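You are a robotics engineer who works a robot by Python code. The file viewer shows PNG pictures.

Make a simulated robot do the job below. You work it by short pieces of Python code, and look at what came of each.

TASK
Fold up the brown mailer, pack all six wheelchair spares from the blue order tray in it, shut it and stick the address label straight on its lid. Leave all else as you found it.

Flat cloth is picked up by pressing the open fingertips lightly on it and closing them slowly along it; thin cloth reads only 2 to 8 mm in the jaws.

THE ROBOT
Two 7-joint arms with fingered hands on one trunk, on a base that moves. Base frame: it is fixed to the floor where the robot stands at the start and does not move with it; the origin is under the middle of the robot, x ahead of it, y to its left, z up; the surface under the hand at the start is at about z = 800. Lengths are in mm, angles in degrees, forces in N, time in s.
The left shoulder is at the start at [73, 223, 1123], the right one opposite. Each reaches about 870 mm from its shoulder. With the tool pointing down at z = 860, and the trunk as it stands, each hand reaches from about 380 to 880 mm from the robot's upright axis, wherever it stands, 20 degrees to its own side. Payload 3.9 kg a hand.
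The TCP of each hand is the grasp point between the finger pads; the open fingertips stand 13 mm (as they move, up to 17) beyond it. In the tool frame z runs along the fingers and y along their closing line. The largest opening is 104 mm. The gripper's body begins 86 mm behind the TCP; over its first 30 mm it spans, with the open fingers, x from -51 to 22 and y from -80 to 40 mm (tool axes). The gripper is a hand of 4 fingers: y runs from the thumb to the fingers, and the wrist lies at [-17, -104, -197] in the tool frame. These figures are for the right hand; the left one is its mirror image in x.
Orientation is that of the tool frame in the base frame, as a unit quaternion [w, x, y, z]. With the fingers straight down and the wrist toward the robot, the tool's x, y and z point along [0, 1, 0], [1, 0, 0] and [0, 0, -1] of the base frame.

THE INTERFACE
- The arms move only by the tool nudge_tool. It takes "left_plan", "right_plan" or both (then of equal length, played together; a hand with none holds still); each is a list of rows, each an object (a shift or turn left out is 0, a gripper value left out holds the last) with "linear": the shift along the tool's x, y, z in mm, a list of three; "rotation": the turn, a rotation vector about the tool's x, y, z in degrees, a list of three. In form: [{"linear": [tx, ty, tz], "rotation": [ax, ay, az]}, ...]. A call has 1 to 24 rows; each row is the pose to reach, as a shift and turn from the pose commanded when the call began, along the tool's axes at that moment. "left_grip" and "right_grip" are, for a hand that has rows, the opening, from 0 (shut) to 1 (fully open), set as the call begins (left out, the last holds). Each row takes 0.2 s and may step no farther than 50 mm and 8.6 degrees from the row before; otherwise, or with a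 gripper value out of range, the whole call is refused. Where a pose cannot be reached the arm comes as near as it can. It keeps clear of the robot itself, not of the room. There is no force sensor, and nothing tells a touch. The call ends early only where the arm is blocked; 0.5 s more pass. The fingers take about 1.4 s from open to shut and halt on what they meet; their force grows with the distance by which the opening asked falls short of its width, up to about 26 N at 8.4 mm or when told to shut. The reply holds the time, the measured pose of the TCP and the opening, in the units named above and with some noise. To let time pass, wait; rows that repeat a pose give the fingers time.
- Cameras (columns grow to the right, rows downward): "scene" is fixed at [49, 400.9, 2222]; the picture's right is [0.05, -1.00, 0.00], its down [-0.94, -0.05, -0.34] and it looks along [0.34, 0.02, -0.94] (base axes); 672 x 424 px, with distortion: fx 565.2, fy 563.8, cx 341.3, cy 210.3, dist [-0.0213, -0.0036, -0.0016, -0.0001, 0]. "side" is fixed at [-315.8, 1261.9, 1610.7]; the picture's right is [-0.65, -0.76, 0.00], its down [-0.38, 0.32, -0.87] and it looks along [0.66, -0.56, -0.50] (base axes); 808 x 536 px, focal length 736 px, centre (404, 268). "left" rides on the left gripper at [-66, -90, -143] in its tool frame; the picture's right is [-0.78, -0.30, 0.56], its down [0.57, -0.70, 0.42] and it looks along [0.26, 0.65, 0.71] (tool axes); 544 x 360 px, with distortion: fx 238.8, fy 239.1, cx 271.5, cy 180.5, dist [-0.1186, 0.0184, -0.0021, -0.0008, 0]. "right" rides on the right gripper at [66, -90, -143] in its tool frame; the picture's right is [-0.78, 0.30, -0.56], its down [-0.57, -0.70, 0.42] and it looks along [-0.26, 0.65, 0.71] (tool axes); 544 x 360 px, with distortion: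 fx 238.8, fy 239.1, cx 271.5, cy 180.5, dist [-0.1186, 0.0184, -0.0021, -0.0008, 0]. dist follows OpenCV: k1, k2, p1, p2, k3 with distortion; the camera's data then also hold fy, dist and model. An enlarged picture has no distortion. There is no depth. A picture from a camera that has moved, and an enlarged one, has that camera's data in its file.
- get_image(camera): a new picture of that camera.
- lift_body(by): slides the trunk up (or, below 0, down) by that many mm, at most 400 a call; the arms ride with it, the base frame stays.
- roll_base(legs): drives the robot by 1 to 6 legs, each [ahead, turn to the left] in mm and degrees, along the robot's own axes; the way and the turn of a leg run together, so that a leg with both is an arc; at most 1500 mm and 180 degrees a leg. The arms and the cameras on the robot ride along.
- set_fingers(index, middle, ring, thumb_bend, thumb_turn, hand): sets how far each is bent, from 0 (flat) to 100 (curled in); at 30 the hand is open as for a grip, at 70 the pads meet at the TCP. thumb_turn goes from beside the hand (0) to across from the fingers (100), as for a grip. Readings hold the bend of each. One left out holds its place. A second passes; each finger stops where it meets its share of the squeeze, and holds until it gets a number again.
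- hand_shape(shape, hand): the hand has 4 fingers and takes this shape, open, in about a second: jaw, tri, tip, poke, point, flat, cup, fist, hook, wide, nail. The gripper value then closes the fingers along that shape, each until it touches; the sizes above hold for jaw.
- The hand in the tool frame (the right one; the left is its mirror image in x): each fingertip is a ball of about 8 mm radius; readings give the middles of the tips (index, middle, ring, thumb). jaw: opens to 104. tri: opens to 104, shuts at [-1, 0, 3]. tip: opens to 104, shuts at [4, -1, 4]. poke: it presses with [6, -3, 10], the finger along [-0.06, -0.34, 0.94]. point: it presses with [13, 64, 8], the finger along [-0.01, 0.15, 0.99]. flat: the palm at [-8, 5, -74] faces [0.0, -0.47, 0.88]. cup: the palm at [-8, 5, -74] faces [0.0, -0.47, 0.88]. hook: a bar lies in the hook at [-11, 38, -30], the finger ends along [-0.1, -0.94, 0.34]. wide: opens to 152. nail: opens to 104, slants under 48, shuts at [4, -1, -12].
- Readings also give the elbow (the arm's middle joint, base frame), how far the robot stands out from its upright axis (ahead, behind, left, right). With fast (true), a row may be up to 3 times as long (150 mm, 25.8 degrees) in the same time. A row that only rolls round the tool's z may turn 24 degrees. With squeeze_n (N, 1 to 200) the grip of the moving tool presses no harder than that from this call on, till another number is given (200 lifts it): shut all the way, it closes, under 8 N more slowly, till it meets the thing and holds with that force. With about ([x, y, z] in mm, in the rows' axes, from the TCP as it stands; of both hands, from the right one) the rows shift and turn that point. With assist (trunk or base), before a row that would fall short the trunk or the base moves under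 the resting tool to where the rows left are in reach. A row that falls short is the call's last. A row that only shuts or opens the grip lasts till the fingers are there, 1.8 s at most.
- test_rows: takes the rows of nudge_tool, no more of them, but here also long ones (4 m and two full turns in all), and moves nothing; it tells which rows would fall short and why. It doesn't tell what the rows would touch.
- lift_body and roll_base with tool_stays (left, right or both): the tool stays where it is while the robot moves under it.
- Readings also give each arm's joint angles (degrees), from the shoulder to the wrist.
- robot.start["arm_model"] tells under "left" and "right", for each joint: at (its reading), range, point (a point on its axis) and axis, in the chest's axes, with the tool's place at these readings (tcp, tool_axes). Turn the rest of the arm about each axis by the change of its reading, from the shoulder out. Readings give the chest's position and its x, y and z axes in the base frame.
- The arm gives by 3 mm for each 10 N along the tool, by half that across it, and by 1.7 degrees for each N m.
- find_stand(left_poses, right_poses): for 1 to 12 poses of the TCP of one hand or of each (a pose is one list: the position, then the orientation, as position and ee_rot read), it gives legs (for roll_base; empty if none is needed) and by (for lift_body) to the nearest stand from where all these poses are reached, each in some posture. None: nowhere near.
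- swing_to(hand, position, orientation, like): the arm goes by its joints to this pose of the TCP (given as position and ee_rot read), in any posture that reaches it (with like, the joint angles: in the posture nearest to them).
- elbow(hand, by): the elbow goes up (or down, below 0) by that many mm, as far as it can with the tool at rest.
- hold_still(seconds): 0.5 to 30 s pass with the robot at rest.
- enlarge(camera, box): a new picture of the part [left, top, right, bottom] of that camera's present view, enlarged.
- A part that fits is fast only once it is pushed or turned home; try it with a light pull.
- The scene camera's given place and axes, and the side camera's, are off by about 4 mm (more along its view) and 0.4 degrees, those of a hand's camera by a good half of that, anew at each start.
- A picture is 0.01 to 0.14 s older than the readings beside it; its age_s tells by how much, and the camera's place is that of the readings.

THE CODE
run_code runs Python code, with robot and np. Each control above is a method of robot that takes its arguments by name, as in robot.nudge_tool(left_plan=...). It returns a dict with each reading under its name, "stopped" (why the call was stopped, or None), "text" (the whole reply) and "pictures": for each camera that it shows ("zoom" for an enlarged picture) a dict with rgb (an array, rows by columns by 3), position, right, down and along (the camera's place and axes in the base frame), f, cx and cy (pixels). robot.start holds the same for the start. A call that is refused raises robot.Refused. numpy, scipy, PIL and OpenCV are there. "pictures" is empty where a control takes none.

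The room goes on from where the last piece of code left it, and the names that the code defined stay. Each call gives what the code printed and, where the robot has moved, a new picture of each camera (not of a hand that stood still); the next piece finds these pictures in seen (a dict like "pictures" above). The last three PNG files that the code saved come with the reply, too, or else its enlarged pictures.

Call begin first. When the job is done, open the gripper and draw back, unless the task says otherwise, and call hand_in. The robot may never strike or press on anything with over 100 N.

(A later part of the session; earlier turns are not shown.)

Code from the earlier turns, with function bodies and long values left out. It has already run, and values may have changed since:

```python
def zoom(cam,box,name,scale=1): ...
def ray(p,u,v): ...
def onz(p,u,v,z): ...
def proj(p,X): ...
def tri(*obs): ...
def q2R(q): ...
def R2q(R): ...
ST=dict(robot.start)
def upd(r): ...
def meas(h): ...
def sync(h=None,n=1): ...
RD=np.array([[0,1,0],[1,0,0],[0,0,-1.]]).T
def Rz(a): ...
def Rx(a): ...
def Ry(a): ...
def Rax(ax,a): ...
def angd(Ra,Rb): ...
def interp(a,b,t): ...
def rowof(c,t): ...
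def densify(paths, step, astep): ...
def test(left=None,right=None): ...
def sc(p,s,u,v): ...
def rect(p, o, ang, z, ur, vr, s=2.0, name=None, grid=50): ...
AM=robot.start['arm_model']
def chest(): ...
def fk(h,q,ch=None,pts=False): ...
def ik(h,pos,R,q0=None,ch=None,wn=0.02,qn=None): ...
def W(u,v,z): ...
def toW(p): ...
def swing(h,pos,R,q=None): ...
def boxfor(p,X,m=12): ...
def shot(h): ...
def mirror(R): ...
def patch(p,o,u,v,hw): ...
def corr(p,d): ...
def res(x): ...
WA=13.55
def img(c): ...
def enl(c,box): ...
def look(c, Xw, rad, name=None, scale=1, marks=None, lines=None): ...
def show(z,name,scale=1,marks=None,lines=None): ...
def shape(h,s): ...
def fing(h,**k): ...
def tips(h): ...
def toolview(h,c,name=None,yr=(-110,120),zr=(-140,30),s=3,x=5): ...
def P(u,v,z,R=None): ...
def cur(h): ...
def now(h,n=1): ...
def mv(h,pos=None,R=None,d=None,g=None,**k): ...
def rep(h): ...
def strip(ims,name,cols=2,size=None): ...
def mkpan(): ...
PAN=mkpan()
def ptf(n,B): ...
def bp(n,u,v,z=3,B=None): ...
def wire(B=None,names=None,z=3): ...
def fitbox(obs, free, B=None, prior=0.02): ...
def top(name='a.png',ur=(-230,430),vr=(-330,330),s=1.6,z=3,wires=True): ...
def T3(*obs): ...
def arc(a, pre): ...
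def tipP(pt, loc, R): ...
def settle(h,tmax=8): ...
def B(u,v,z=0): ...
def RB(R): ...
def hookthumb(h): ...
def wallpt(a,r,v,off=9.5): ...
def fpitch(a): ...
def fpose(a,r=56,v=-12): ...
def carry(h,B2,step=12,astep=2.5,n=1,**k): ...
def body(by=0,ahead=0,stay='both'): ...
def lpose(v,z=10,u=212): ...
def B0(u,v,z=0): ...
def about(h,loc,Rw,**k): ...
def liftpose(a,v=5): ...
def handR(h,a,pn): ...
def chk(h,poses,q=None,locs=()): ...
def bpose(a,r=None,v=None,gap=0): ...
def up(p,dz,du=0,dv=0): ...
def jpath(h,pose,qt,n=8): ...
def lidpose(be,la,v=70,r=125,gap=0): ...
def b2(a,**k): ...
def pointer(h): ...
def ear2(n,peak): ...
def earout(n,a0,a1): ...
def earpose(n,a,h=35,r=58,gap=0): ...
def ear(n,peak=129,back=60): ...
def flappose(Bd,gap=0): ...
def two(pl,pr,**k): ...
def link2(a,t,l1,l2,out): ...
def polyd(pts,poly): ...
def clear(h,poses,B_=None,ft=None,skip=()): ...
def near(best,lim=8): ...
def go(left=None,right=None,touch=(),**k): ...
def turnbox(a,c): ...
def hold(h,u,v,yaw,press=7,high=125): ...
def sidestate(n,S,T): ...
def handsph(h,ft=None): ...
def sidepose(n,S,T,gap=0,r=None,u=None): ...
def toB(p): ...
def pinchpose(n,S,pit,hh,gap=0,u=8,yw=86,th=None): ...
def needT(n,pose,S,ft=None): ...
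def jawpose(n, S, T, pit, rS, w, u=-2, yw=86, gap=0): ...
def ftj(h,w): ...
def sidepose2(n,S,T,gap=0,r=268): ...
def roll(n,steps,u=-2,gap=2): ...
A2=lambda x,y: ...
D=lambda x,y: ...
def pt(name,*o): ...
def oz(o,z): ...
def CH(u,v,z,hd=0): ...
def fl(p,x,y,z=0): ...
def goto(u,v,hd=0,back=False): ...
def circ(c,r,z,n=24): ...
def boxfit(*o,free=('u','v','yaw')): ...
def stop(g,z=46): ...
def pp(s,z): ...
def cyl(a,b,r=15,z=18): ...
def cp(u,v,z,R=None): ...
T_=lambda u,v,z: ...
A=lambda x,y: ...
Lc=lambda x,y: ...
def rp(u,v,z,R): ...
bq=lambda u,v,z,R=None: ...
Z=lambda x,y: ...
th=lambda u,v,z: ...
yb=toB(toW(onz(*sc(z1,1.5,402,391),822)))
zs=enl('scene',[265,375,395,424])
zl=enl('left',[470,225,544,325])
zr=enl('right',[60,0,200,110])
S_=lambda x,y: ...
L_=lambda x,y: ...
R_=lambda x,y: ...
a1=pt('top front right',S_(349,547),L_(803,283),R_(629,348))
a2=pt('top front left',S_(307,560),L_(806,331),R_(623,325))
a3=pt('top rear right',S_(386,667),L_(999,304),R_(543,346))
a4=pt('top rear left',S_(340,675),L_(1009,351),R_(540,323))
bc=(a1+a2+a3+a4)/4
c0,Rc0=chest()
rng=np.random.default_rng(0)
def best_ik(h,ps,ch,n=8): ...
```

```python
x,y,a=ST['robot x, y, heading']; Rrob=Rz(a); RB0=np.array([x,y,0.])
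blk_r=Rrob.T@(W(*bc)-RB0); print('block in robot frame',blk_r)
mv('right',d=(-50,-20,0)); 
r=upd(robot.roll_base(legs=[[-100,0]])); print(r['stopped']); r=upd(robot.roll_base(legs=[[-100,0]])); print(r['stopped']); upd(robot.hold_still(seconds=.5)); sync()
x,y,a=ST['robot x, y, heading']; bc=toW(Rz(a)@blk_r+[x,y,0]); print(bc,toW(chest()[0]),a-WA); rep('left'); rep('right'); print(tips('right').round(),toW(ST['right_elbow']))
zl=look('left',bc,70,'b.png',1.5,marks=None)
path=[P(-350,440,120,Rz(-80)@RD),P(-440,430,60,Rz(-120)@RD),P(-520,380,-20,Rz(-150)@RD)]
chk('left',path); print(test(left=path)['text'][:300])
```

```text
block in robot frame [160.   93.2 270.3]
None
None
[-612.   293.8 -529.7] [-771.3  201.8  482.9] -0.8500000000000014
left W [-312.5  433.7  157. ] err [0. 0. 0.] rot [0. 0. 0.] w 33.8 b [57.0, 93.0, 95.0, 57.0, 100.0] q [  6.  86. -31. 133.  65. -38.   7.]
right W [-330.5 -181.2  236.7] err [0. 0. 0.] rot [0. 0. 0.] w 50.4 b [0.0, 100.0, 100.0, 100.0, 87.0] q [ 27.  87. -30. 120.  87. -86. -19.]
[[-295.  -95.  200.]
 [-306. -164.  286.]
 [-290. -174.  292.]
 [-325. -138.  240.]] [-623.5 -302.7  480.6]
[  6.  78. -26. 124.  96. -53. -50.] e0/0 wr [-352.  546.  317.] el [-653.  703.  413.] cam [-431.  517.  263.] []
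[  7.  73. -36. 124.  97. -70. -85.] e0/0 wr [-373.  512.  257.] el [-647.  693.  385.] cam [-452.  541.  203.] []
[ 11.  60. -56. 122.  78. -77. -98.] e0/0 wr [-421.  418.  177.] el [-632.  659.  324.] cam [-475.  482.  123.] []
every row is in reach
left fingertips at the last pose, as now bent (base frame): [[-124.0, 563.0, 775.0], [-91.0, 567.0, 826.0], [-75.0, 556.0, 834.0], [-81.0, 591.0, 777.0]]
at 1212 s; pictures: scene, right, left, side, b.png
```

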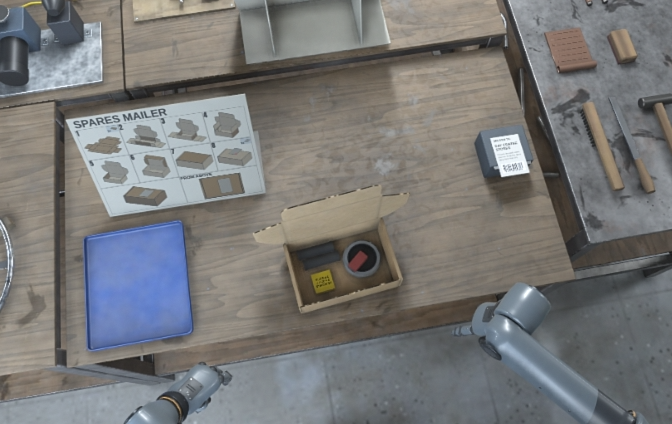

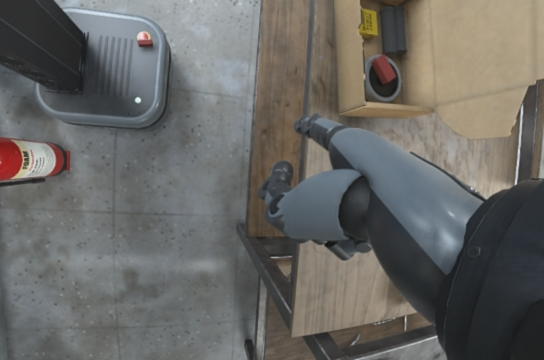

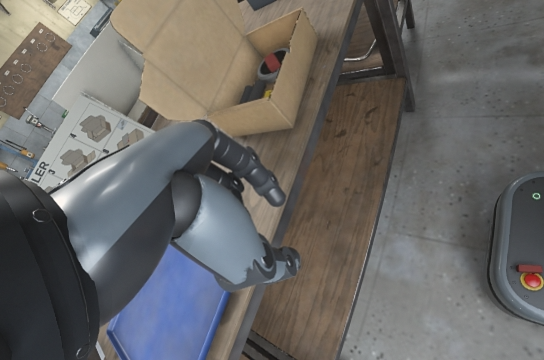

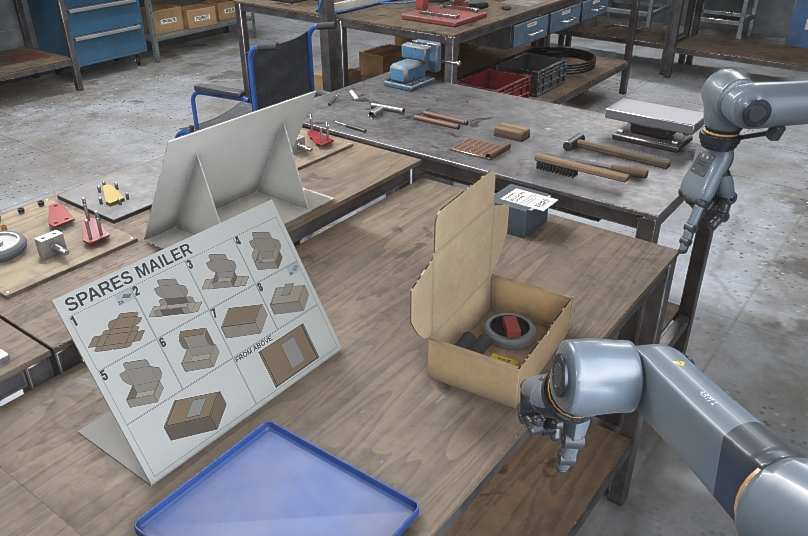

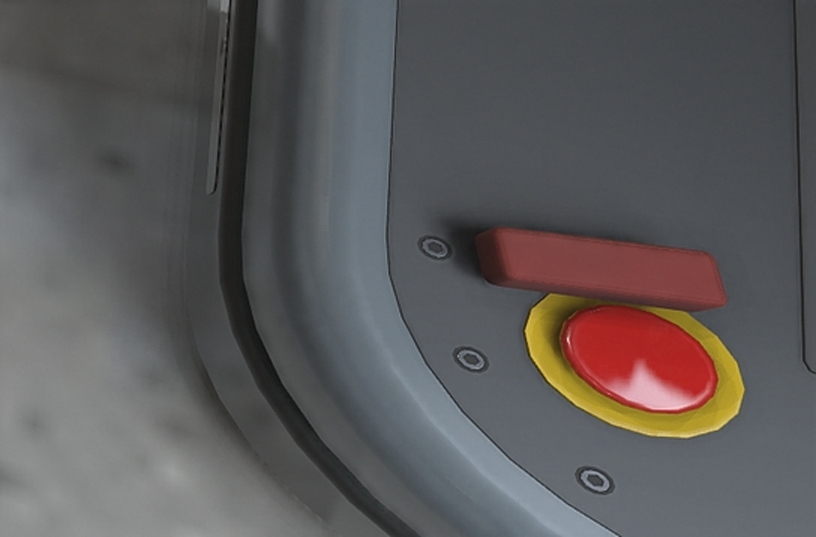

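```python
go(left=path+[P(-560,340,-60,Rz(-160)@RD)],quiet=True,step=30); rep('left')
body(by=-330,stay=None); rep('left'); print(tips('right').round(),toW(ST['right_elbow']),toW(ST['left_elbow']))
mv('left',g=0.66); settle('left',2); ft=np.array(ST['left_fingertips']); print(ft)
Rk=Rz(-161)@RD; ML=[-5,-1,3.5]
ps=[rp(bc[0],bc[1],z,Rk) for z in (-430,-480,-520,-540)]
print(test(left=ps)['text'][:600])
p=img('left'); show(p,'a.png',2); zl=look('left',bc,60,'b.png',2)
```

```text
left W [-563.2  340.   -60.2] err [-3.2  0.  -0.2] rot [-0.1  0.1 -0.4] w 33.8 b [57.0, 93.0, 95.0, 57.0, 100.0] q [  14.   52.  -70.  118.   69.  -76. -100.]
None
chest [-771.5  201.7  154. ] [array([  -0.2,    0. , -331.3]), array([  -0.2,    1.4, -328. ])]
left W [-560.2  340.  -391.3] err [0. 0. 0.] rot [0. 0. 0.] w 33.8 b [57.0, 93.0, 95.0, 57.0, 100.0] q [  15.   52.  -70.  118.   70.  -76. -100.]
[[-295.  -93. -128.]
 [-306. -162.  -42.]
 [-290. -172.  -36.]
 [-326. -137.  -88.]] [-621.9 -303.3  148. ] [-614.   629.6  -33. ]
[[-10.   40.8   4.2]
 [ 11.5  -3.7 -45.8]
 [ 30.2  -6.6 -54.1]
 [  0.3 -42.9   3.3]]
left hand would fall short: row 4 (row 4: the arm would meet the robot's body; short by 4.0 mm and 0.0 degrees; no clear posture reaches the last pose from here; it does with the base -200.0 mm ahead and 0.0 to the left and the trunk moved by -150.0; with assist the robot looks for a place from which the rows are in reach)
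left fingertips at the last pose, as now bent (base frame): [[-210.0, 450.0, 258.0], [-161.0, 455.0, 309.0], [-148.0, 441.0, 317.0], [-133.0, 486.0, 260.0]]
at 1224 s; pictures: scene, right, left, side, a.png, b.png
```

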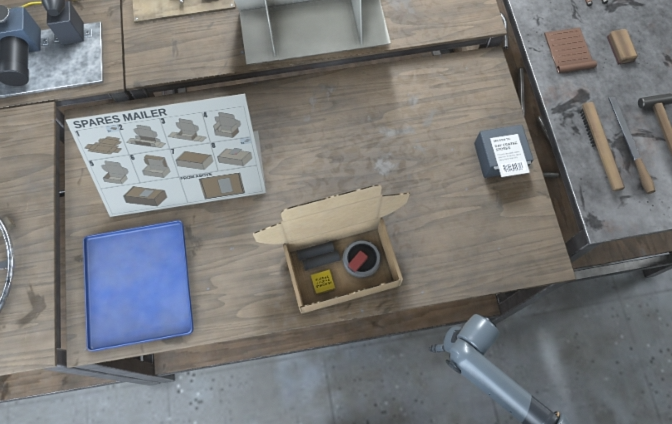

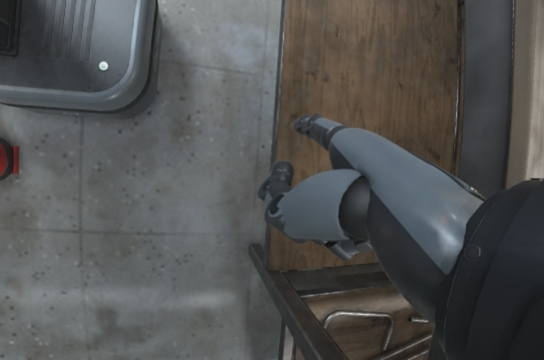

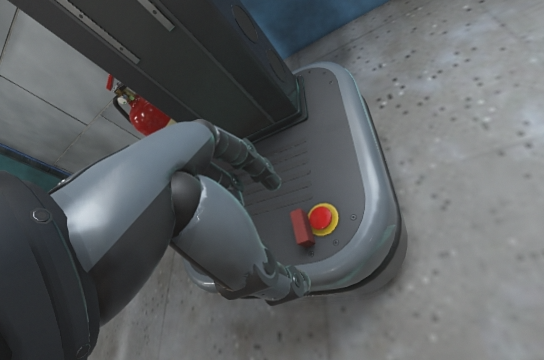

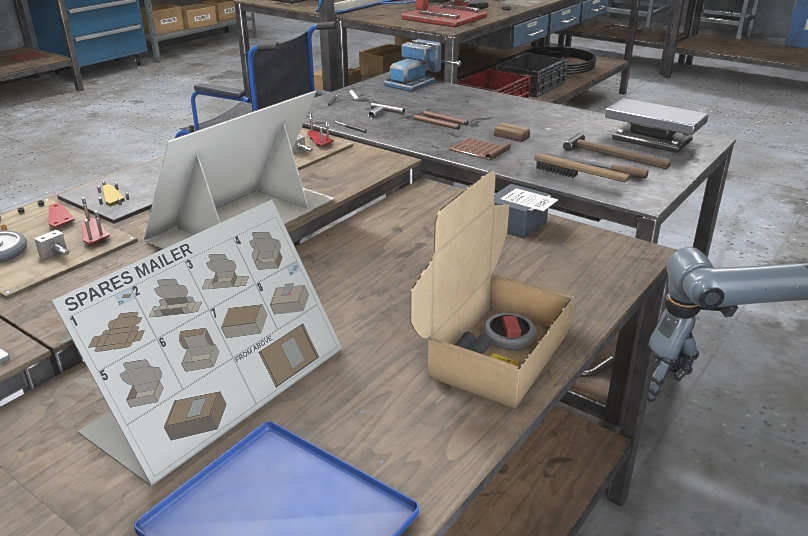

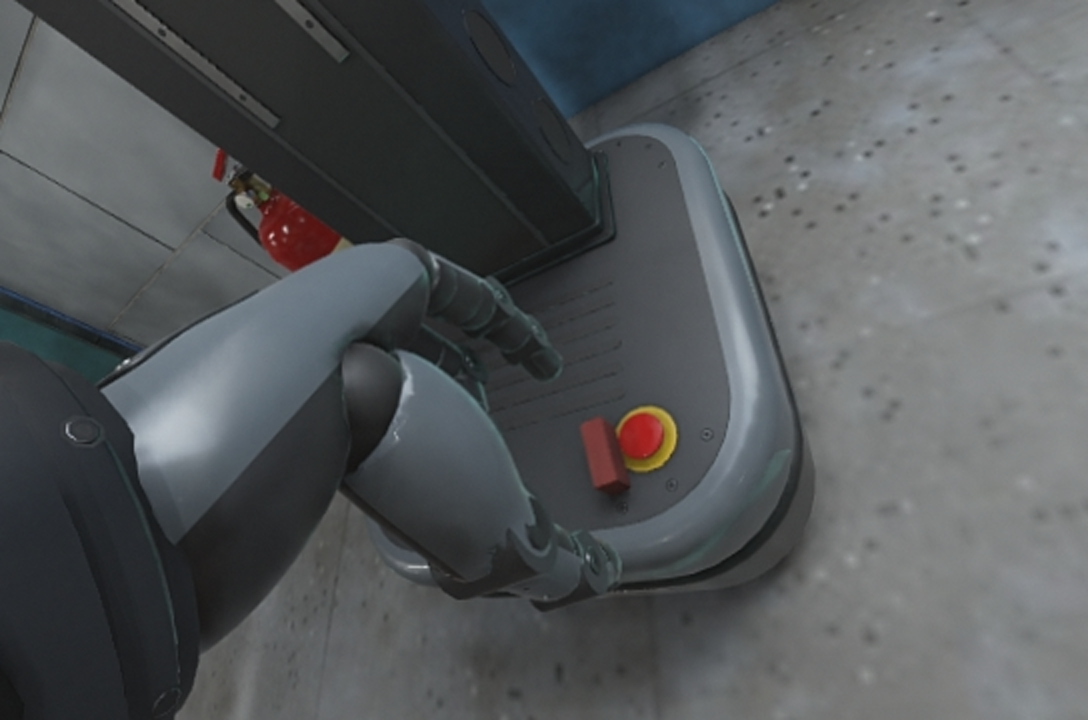

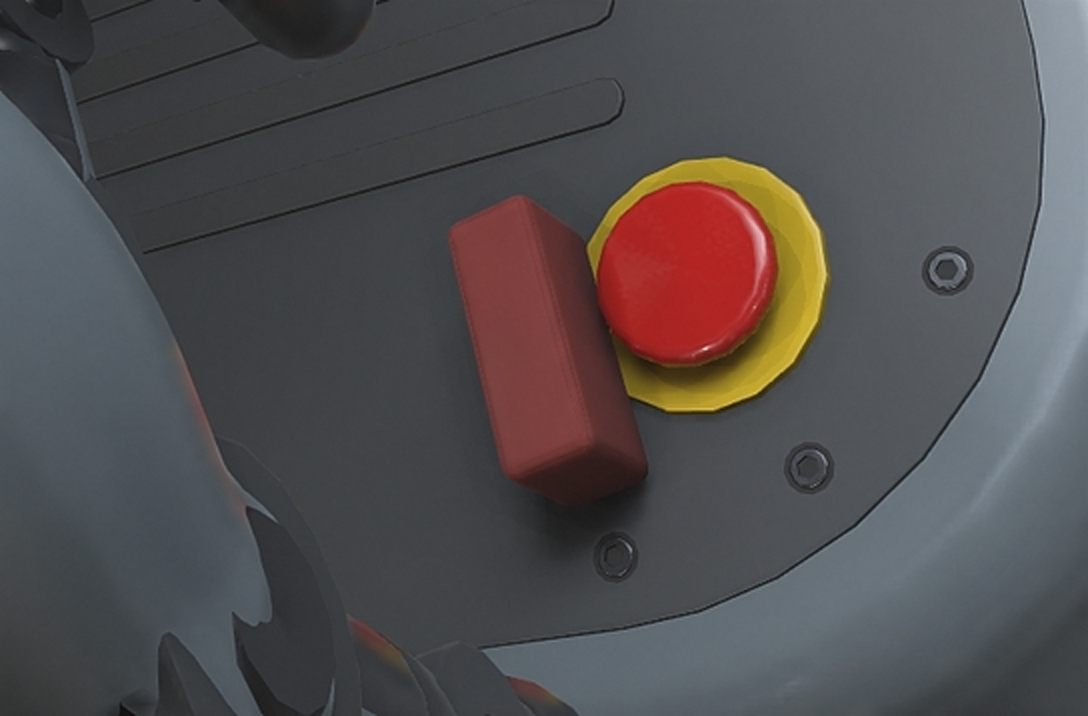

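```python
zl1=zl
go(left=[rp(bc[0]+5,bc[1]-10,-465,Rk)],quiet=True,step=20); rep('left')
zl2=look('left',bc,45,'a.png',2)
go(left=[rp(bc[0]+5,bc[1]+50,-475,Rk)],quiet=True,step=20); rep('left')
zl3=look('left',bc,45,'b.png',2)
```

```text
left W [-609.3  277.  -460.8] err [-3.  -1.7  0.7] rot [0.1 0.2 0.2] w 70.7 b [44.0, 93.0, 95.0, 43.0, 99.0] q [ 13.  37. -78. 104.  60. -70. -97.]
left W [-608.4  338.5 -471.6] err [-2.2 -0.3 -0.1] rot [-0.1  0.2  0.2] w 70.7 b [44.0, 93.0, 95.0, 43.0, 99.0] q [  11.   45.  -77.  105.   63.  -67. -104.]
at 1227 s; pictures: scene, left, side, a.png, b.png
```

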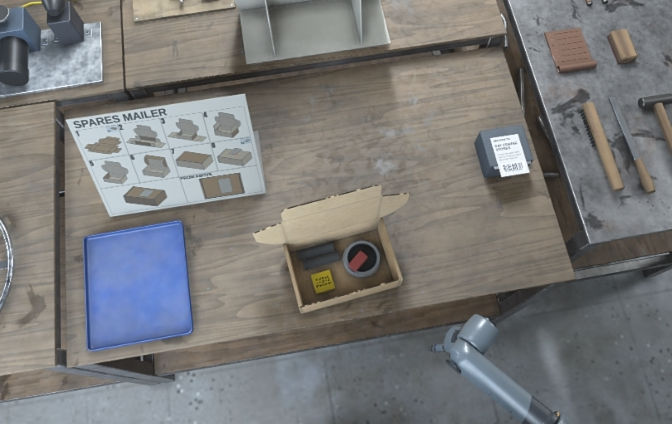

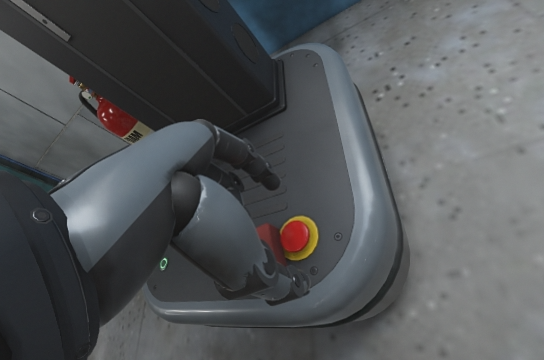

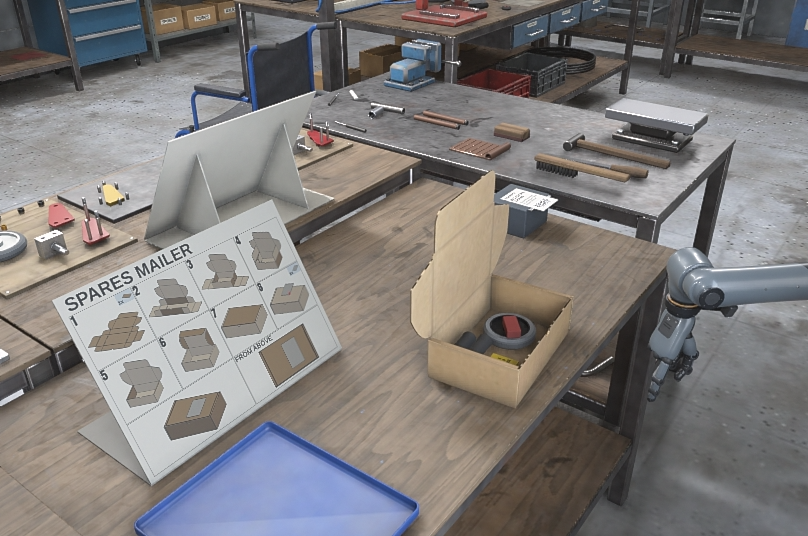

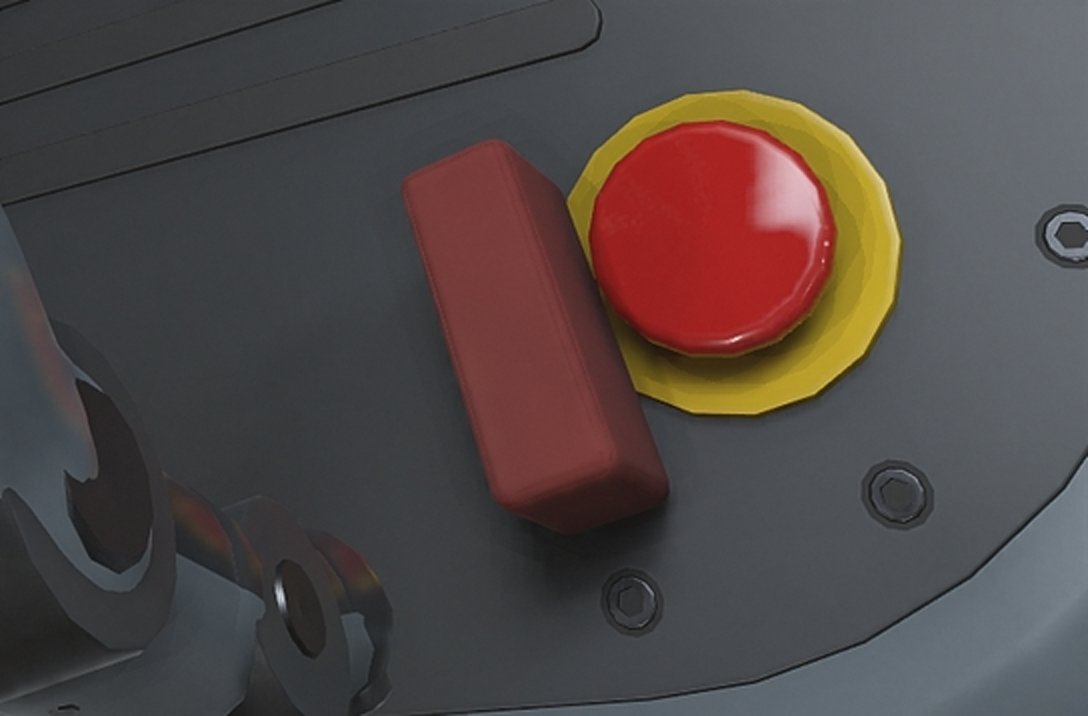

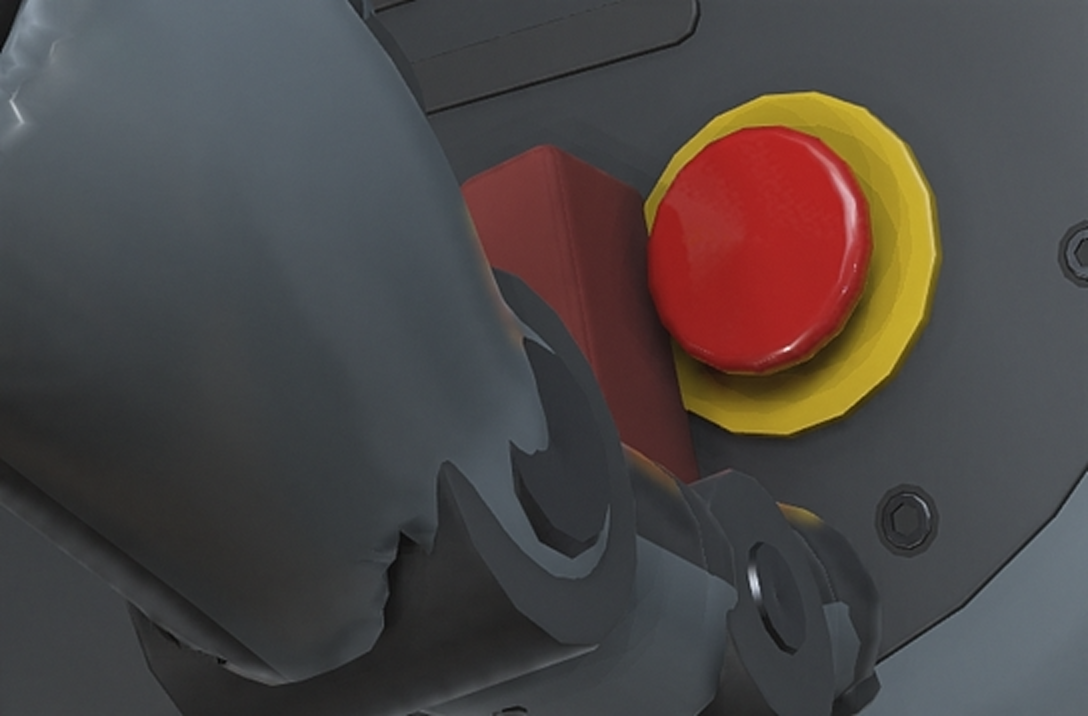

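```python
V1=lambda x,y:(zl1,2,x,y); V2=lambda x,y:(zl2,2,x,y); V3=lambda x,y:(zl3,2,x,y)
b1=pt('rear left',V1(523,196),V2(498,141),V3(547,146)); b2=pt('rear right',V1(449,234),V2(402,186))
b3=pt('front left',V1(594,441),V2(617,463)); b4=pt('front right',V1(503,472),V2(496,499))
pt('screw',V1(808,467),V2(897,493),V3(905,520)); pt('estop',V1(686,272),V2(712,236),V3(759,248))
zt=b1[2]
Q=[oz(V2(*o),zt) for o in ((498,141),(402,186),(496,499),(617,463))]; print(np.round(Q,1)); bc=np.mean(Q,0); d=(Q[2]+Q[3]-Q[0]-Q[1])/2; ang=np.degrees(np.arctan2(d[1],d[0])); print(bc,ang,np.linalg.norm(d))
Rk=Rz(ang-180+9.5)@RD
for z in (-534,-536,-538,-540): print(z,test(left=[rp(bc[0],bc[1],-500,Rk),rp(bc[0],bc[1],z,Rk)])['text'][:120].split('\n')[0])
```

```text
rear left [-639.   296.  -527.3] [0.5 0.2 0.6]
rear right [-634.3  282.3 -523.1] [0.2 0.2]
front left [-592.7  304.8 -526.6] [0.1 0.1]
front right [-589.9  289.3 -523.8] [0.3 0.3]
screw [-588.8  332.2 -551.2] [0.6 0.4 0.8]
estop [-624.5  318.4 -544.4] [0.8 0.3 0.9]
[[-639.2  296.1 -527.3]
 [-636.3  280.6 -527.3]
 [-590.9  288.1 -527.3]
 [-592.9  304.7 -527.3]]
[-614.8  292.4 -527.3] 9.939782745711167 46.55658242524995
-534 every row is in reach
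-536 every row is in reach
-538 every row is in reach
-540 left hand would fall short: row 2 (row 2: the arm would meet the robot's body; short by 4.0 mm and 0.0 degrees; no clear
at 1227 s; pictures: scene, side
```

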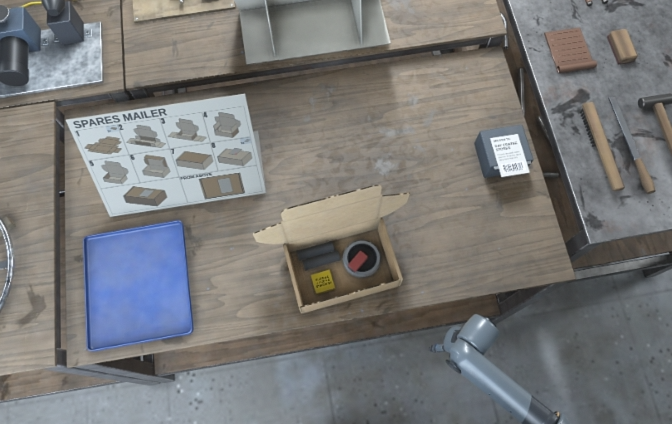

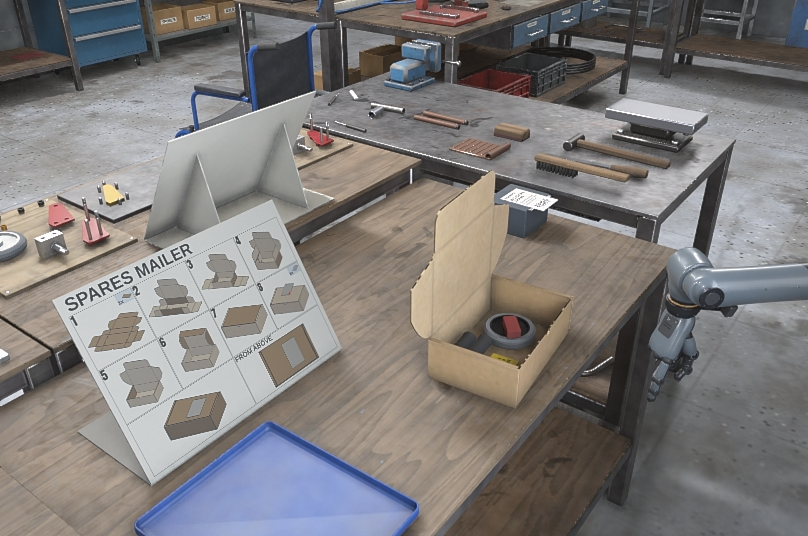

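```python
ML=[-4.6,-1,3.6]; bc=np.array([-614.4,292.6,-526])
go(left=[rp(bc[0],bc[1],-500,Rk)],quiet=True,step=15); e=toW(meas('left')[0])-cur('left')[0]; print(e); e[2]=0
go(left=[rp(*(bc[:2]-e[:2]*.8),-537,Rk)],quiet=True,step=6); rep('left'); print(tips('left')[[0,3]])
mv('left',g=0.3,squeeze_n=8); settle('left',2); rep('left'); print(ST['left_fingertips'])
mv('left',d=(0,-3,15),step=4)
za=look('left',cur('left')[0],45,'a.png',2)
for i in range(3): upd(robot.hold_still(seconds=2)); print(ST['left_grip_width'],ST['left_fingertips'][0],ST['left_fingertips'][3])
zb=look('left',cur('left')[0],45,'b.png',2)
```

```text
[-3.5  1.9  0. ]
left W [-612.9  286.4 -531.5] err [-1.8 -0.1  1.9] rot [-0.1  0.4 -0.2] w 70.7 b [44.0, 93.0, 95.0, 43.0, 99.0] q [  12.   30.  -80.   86.   62.  -63. -106.]
[[-654.7  282.4 -535.4]
 [-572.3  300.2 -535.1]]
left W [-612.4  286.6 -532.4] err [-1.4  0.1  1. ] rot [-0.1  0.2 -0.2] w 44.0 b [54.0, 100.0, 100.0, 52.0, 100.0] q [  12.   30.  -80.   86.   62.  -63. -106.]
[[-8.5, 27.8, 4.2], [11.5, -1.7, -58.2], [30.0, -5.1, -63.6], [0.7, -33.4, 2.6]]
44.0 [-8.5, 27.8, 4.2] [0.7, -33.4, 2.6]
44.4 [-8.5, 27.8, 4.2] [-0.1, -32.9, 1.6]
44.4 [-8.5, 27.8, 4.2] [-0.1, -32.9, 1.6]
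at 1240 s; pictures: scene, left, side, a.png, b.png
```

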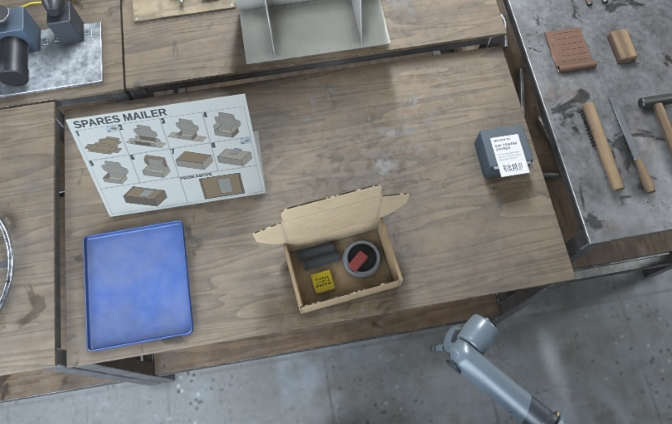

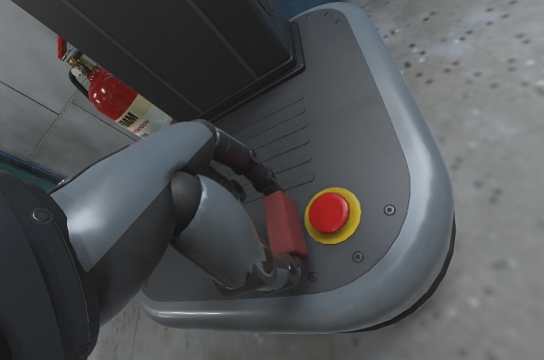

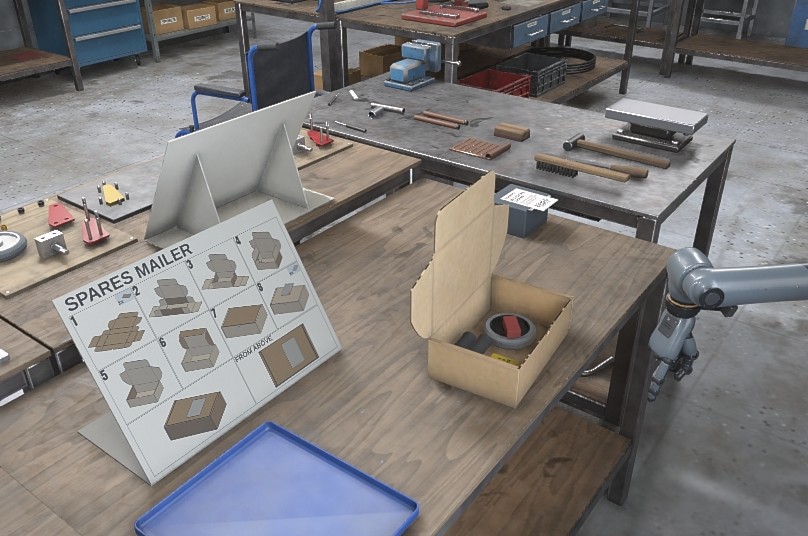

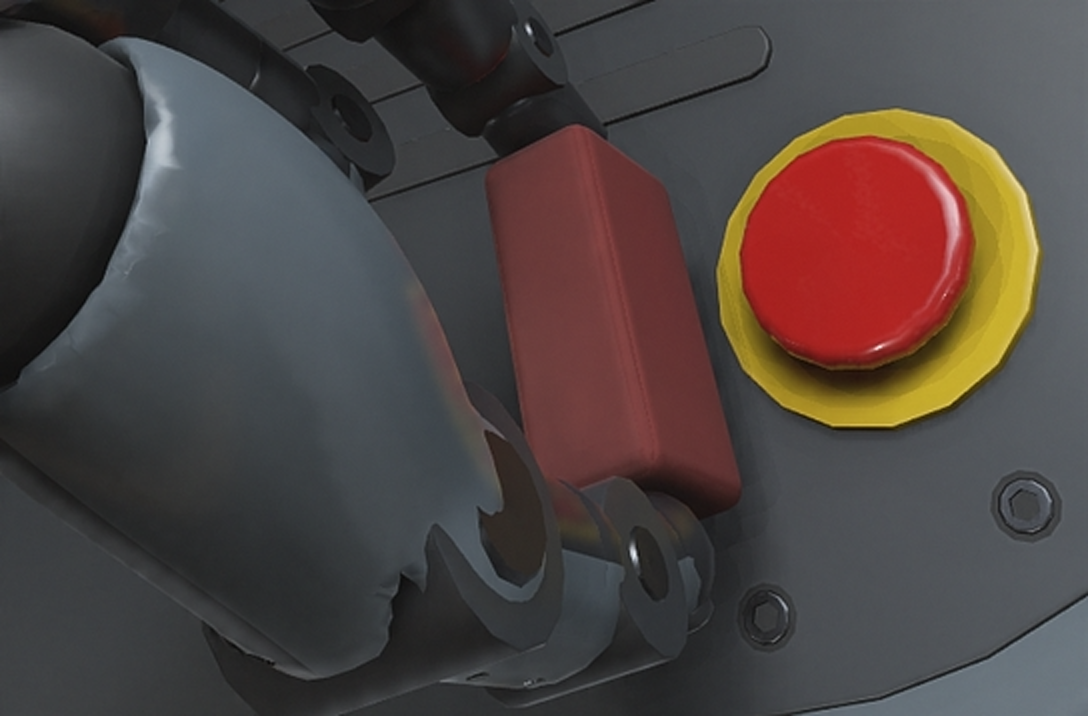

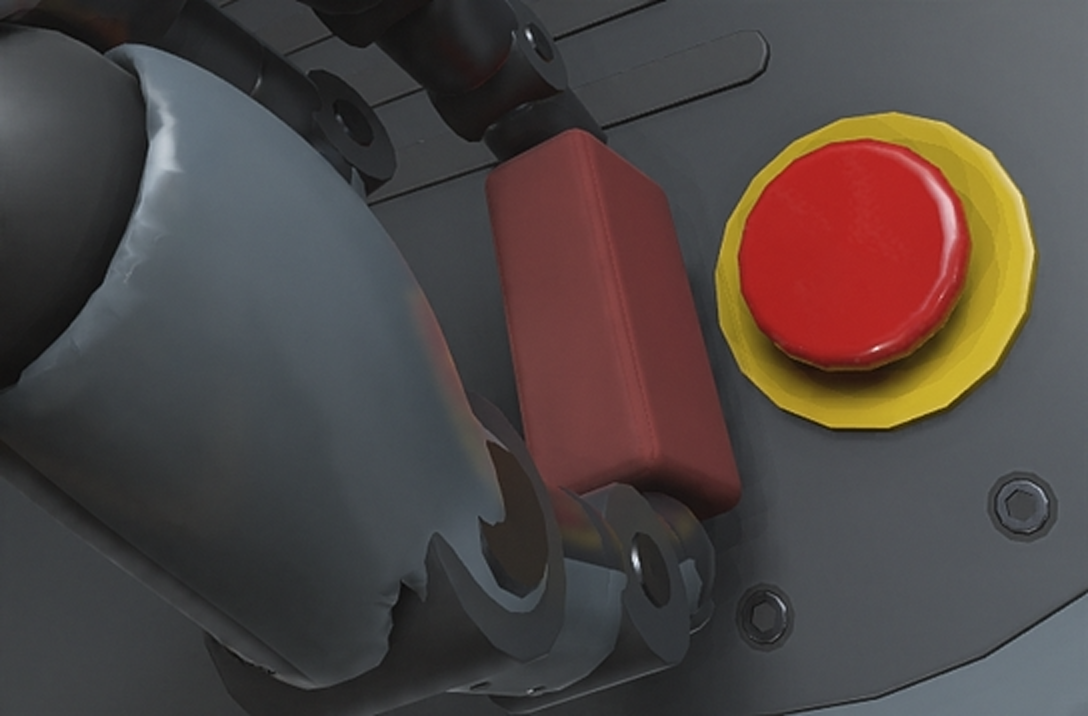

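```python
def held(): 
    w=ST['left_grip_width']; print('w',w); assert w>40
go(left=[P(-600,300,-470,Rk),P(-560,340,-390,Rz(-160)@RD)],quiet=True,step=14); held()
body(by=330,stay=None); held()
go(left=[P(-520,380,-20,Rz(-150)@RD),P(-440,430,60,Rz(-120)@RD),P(-350,440,130,Rz(-85)@RD),P(-320,420,150,Rz(-75)@RD)],quiet=True,step=16,astep=4); held(); rep('left'); print(tips('right').round())
za=look('left',cur('left')[0],45,'a.png',2)
```

```text
w 44.4
None
chest [-770.6  201.1  480.8] [array([ -2.1,   1.1, 331. ]), array([  1.1,  -0.7, 327.7])]
w 44.4
w 44.3
left W [-321.1  420.8  149.9] err [-1.1  0.8 -0.1] rot [-0.1 -0.   0.2] w 44.3 b [54.0, 100.0, 100.0, 51.0, 100.0] q [ 17.  82. -33. 125.  97. -50. -40.]
[[-295.  -94.  200.]
 [-307. -163.  287.]
 [-291. -173.  293.]
 [-326. -137.  240.]]
at 1253 s; pictures: scene, right, left, side, a.png
```

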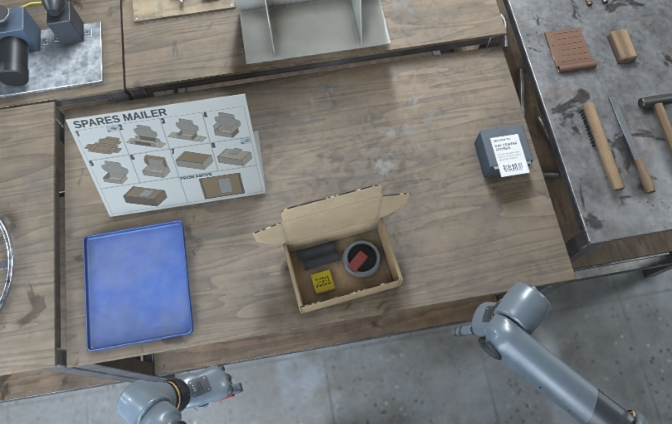

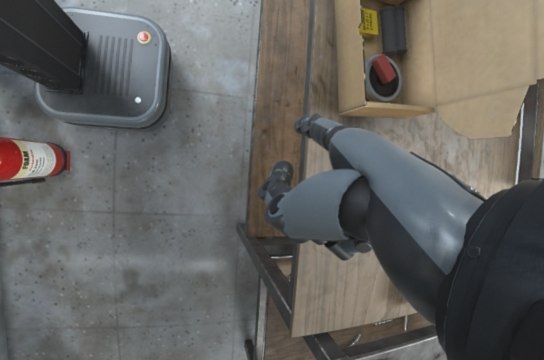

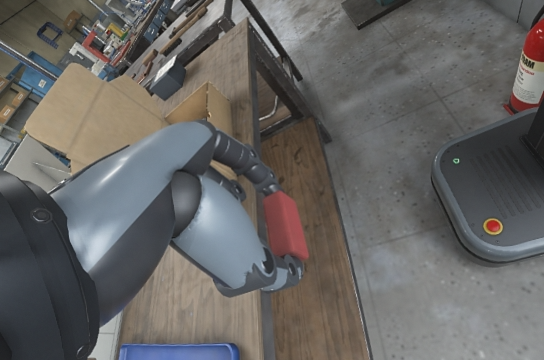

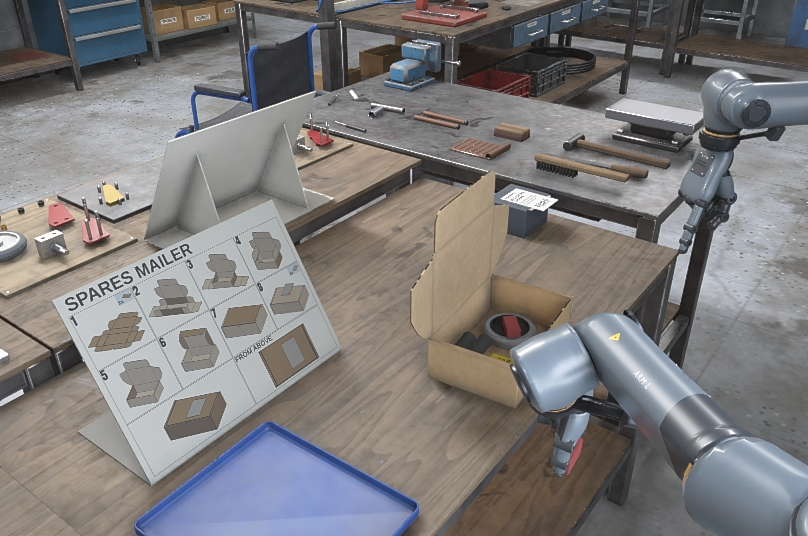

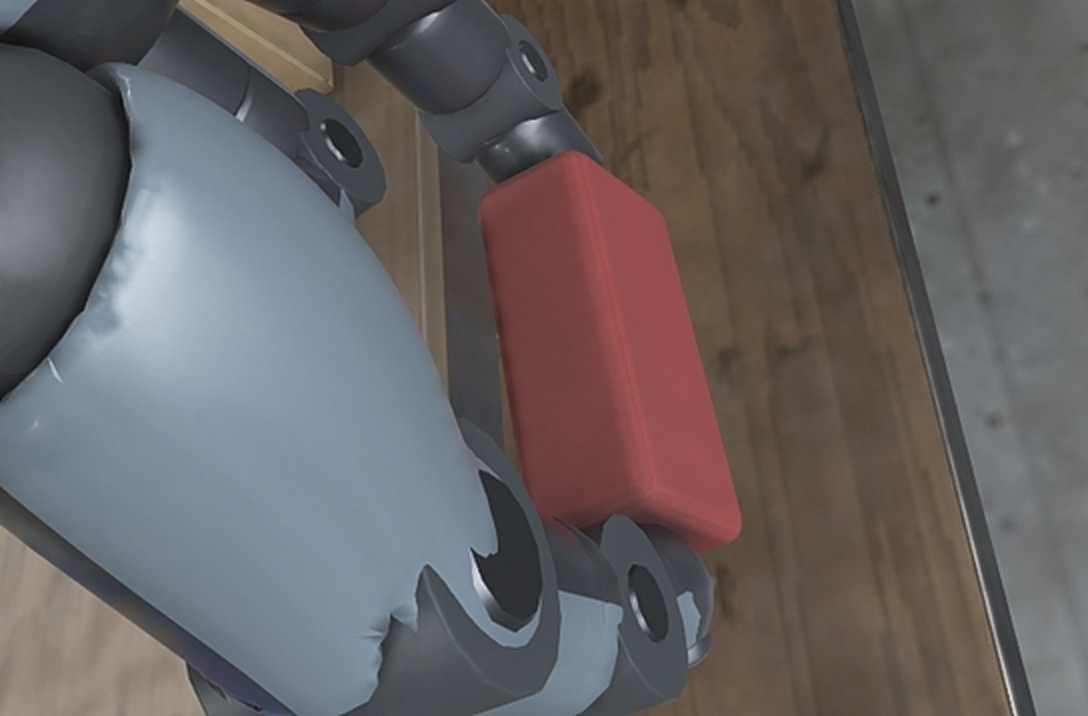

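```python
r=upd(robot.roll_base(legs=[[190,0]])); print(r['stopped']); upd(robot.hold_still(seconds=.5)); sync(); held(); print(toW(chest()[0]),ST['robot x, y, heading'][2]-WA); rep('left')
p=img('left'); show(p,'c.png',2,lines=wire(names=['F','SL','SR','lid']))
Rb=RB(Rz(-78)@RD); ML=[-4.4,-2.5,3]
go(left=[P(-115,320,145,Rb),bq(-28,55,135),bq(yb[0],yb[1],58)],quiet=True,step=16); held()
za=look('left',cur('left')[0],70,'b.png',2)
```

```text
None
w 44.3
[-585.   200.5  479.7] -0.6500000000000004
left W [-133.9  420.8  150.4] err [0. 0. 0.] rot [0. 0. 0.] w 44.3 b [54.0, 100.0, 100.0, 51.0, 100.0] q [ 17.  81. -34. 125.  97. -50. -40.]
w 44.3
at 1261 s; pictures: scene, right, left, side, c.png, b.png
```

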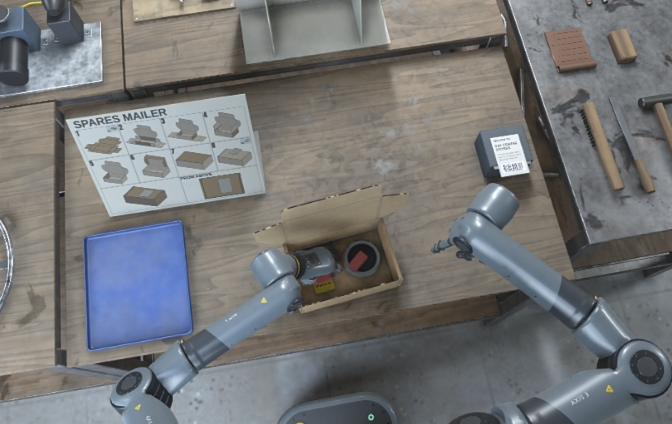

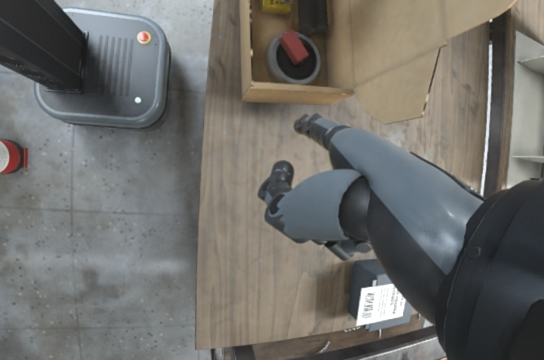

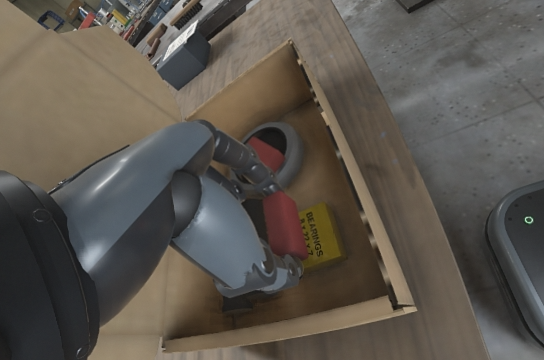

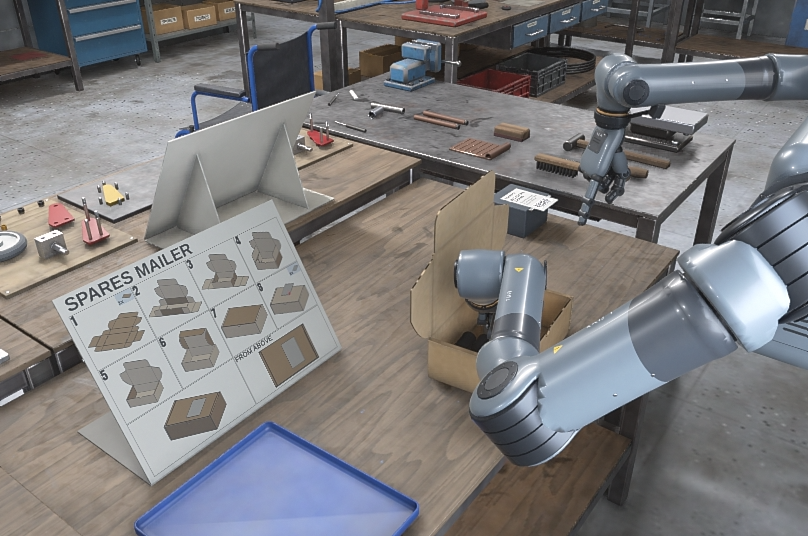

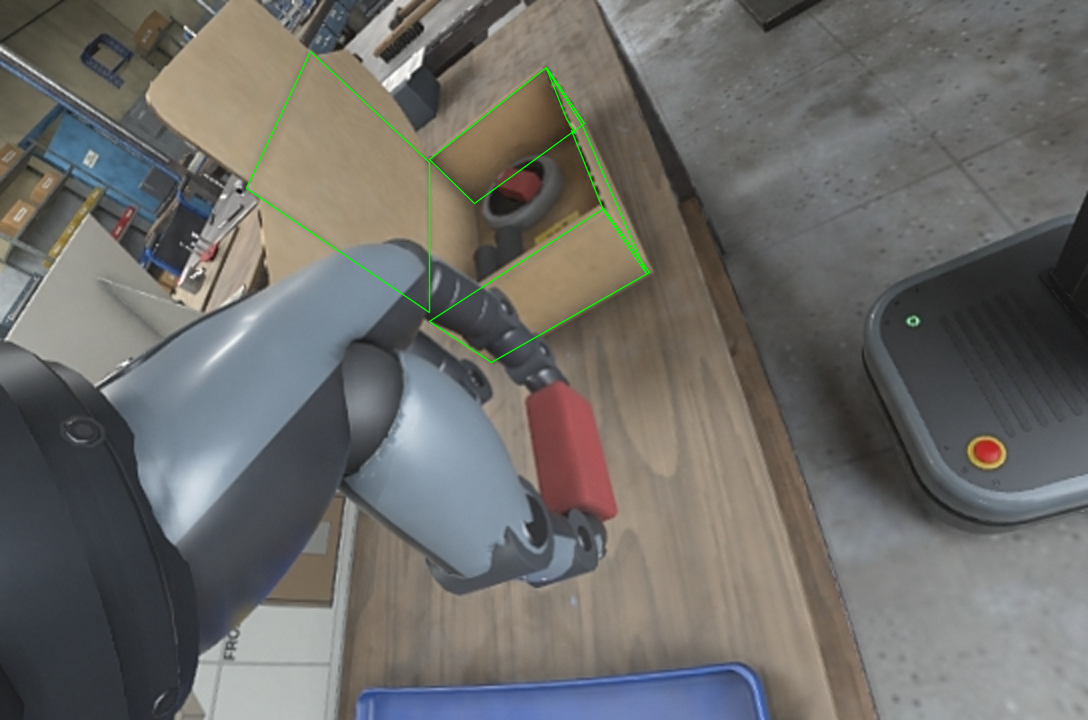

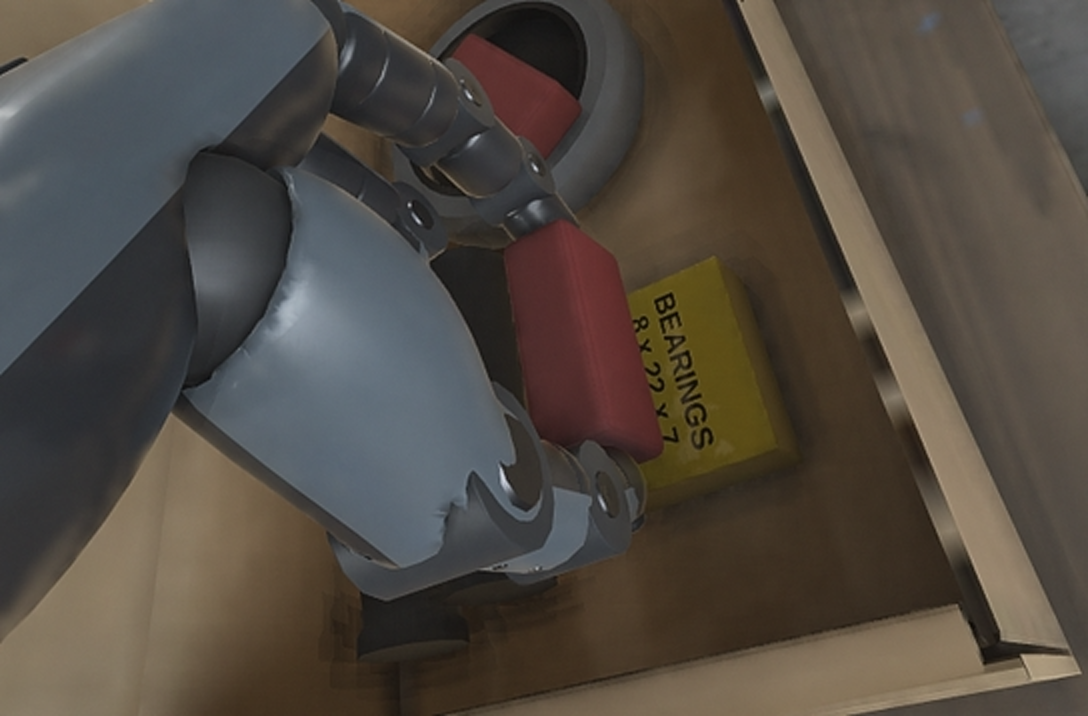

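```python
go(left=[bq(yb[0]+3,yb[1],39)],quiet=True,step=4); rep('left')
mv('left',g=0.58,squeeze_n=200); settle('left',2)
go(left=[bq(yb[0]+3,yb[1],75),bq(-28,55,135),P(-120,320,150,Rb),P(-110,430,160,Rz(-60)@RD)],quiet=True,step=24)
z1=look('scene',B(0,0,30),150,'a.png',1.5); z2=look('side',(230,450,150),150,'b.png',1.3)
print({k:PAN[k] for k in ('lid','T','fL')})
```

```text
left W [-79.4 161.4  42.3] err [ 0.3 -1.7  0.3] rot [ 0.  -0.2 -0.3] w 44.3 b [54.0, 100.0, 100.0, 51.0, 100.0] q [ 37.  33. -62.  98.  55. -49. -12.]
{'lid': ('B', (160.5, 0), (0, -1, 0), [(160.5, 116.5), (318.5, 116.5), (318.5, -116.5), (160.5, -116.5)]), 'T': ('lid', (318.5, 0), (0, -1, 0), [(318.5, 112), (370, 112), (384, 106), (389.5, 92), (389.5, -92), (384, -106), (370, -112), (318.5, -112)]), 'fL': ('lid', (0, 116), (1, 0, 0), [(163, 116), (164, 130), (180, 153), (228, 185), (287, 185), (311, 116)])}
at 1268 s; pictures: scene, left, side, a.png, b.png
```

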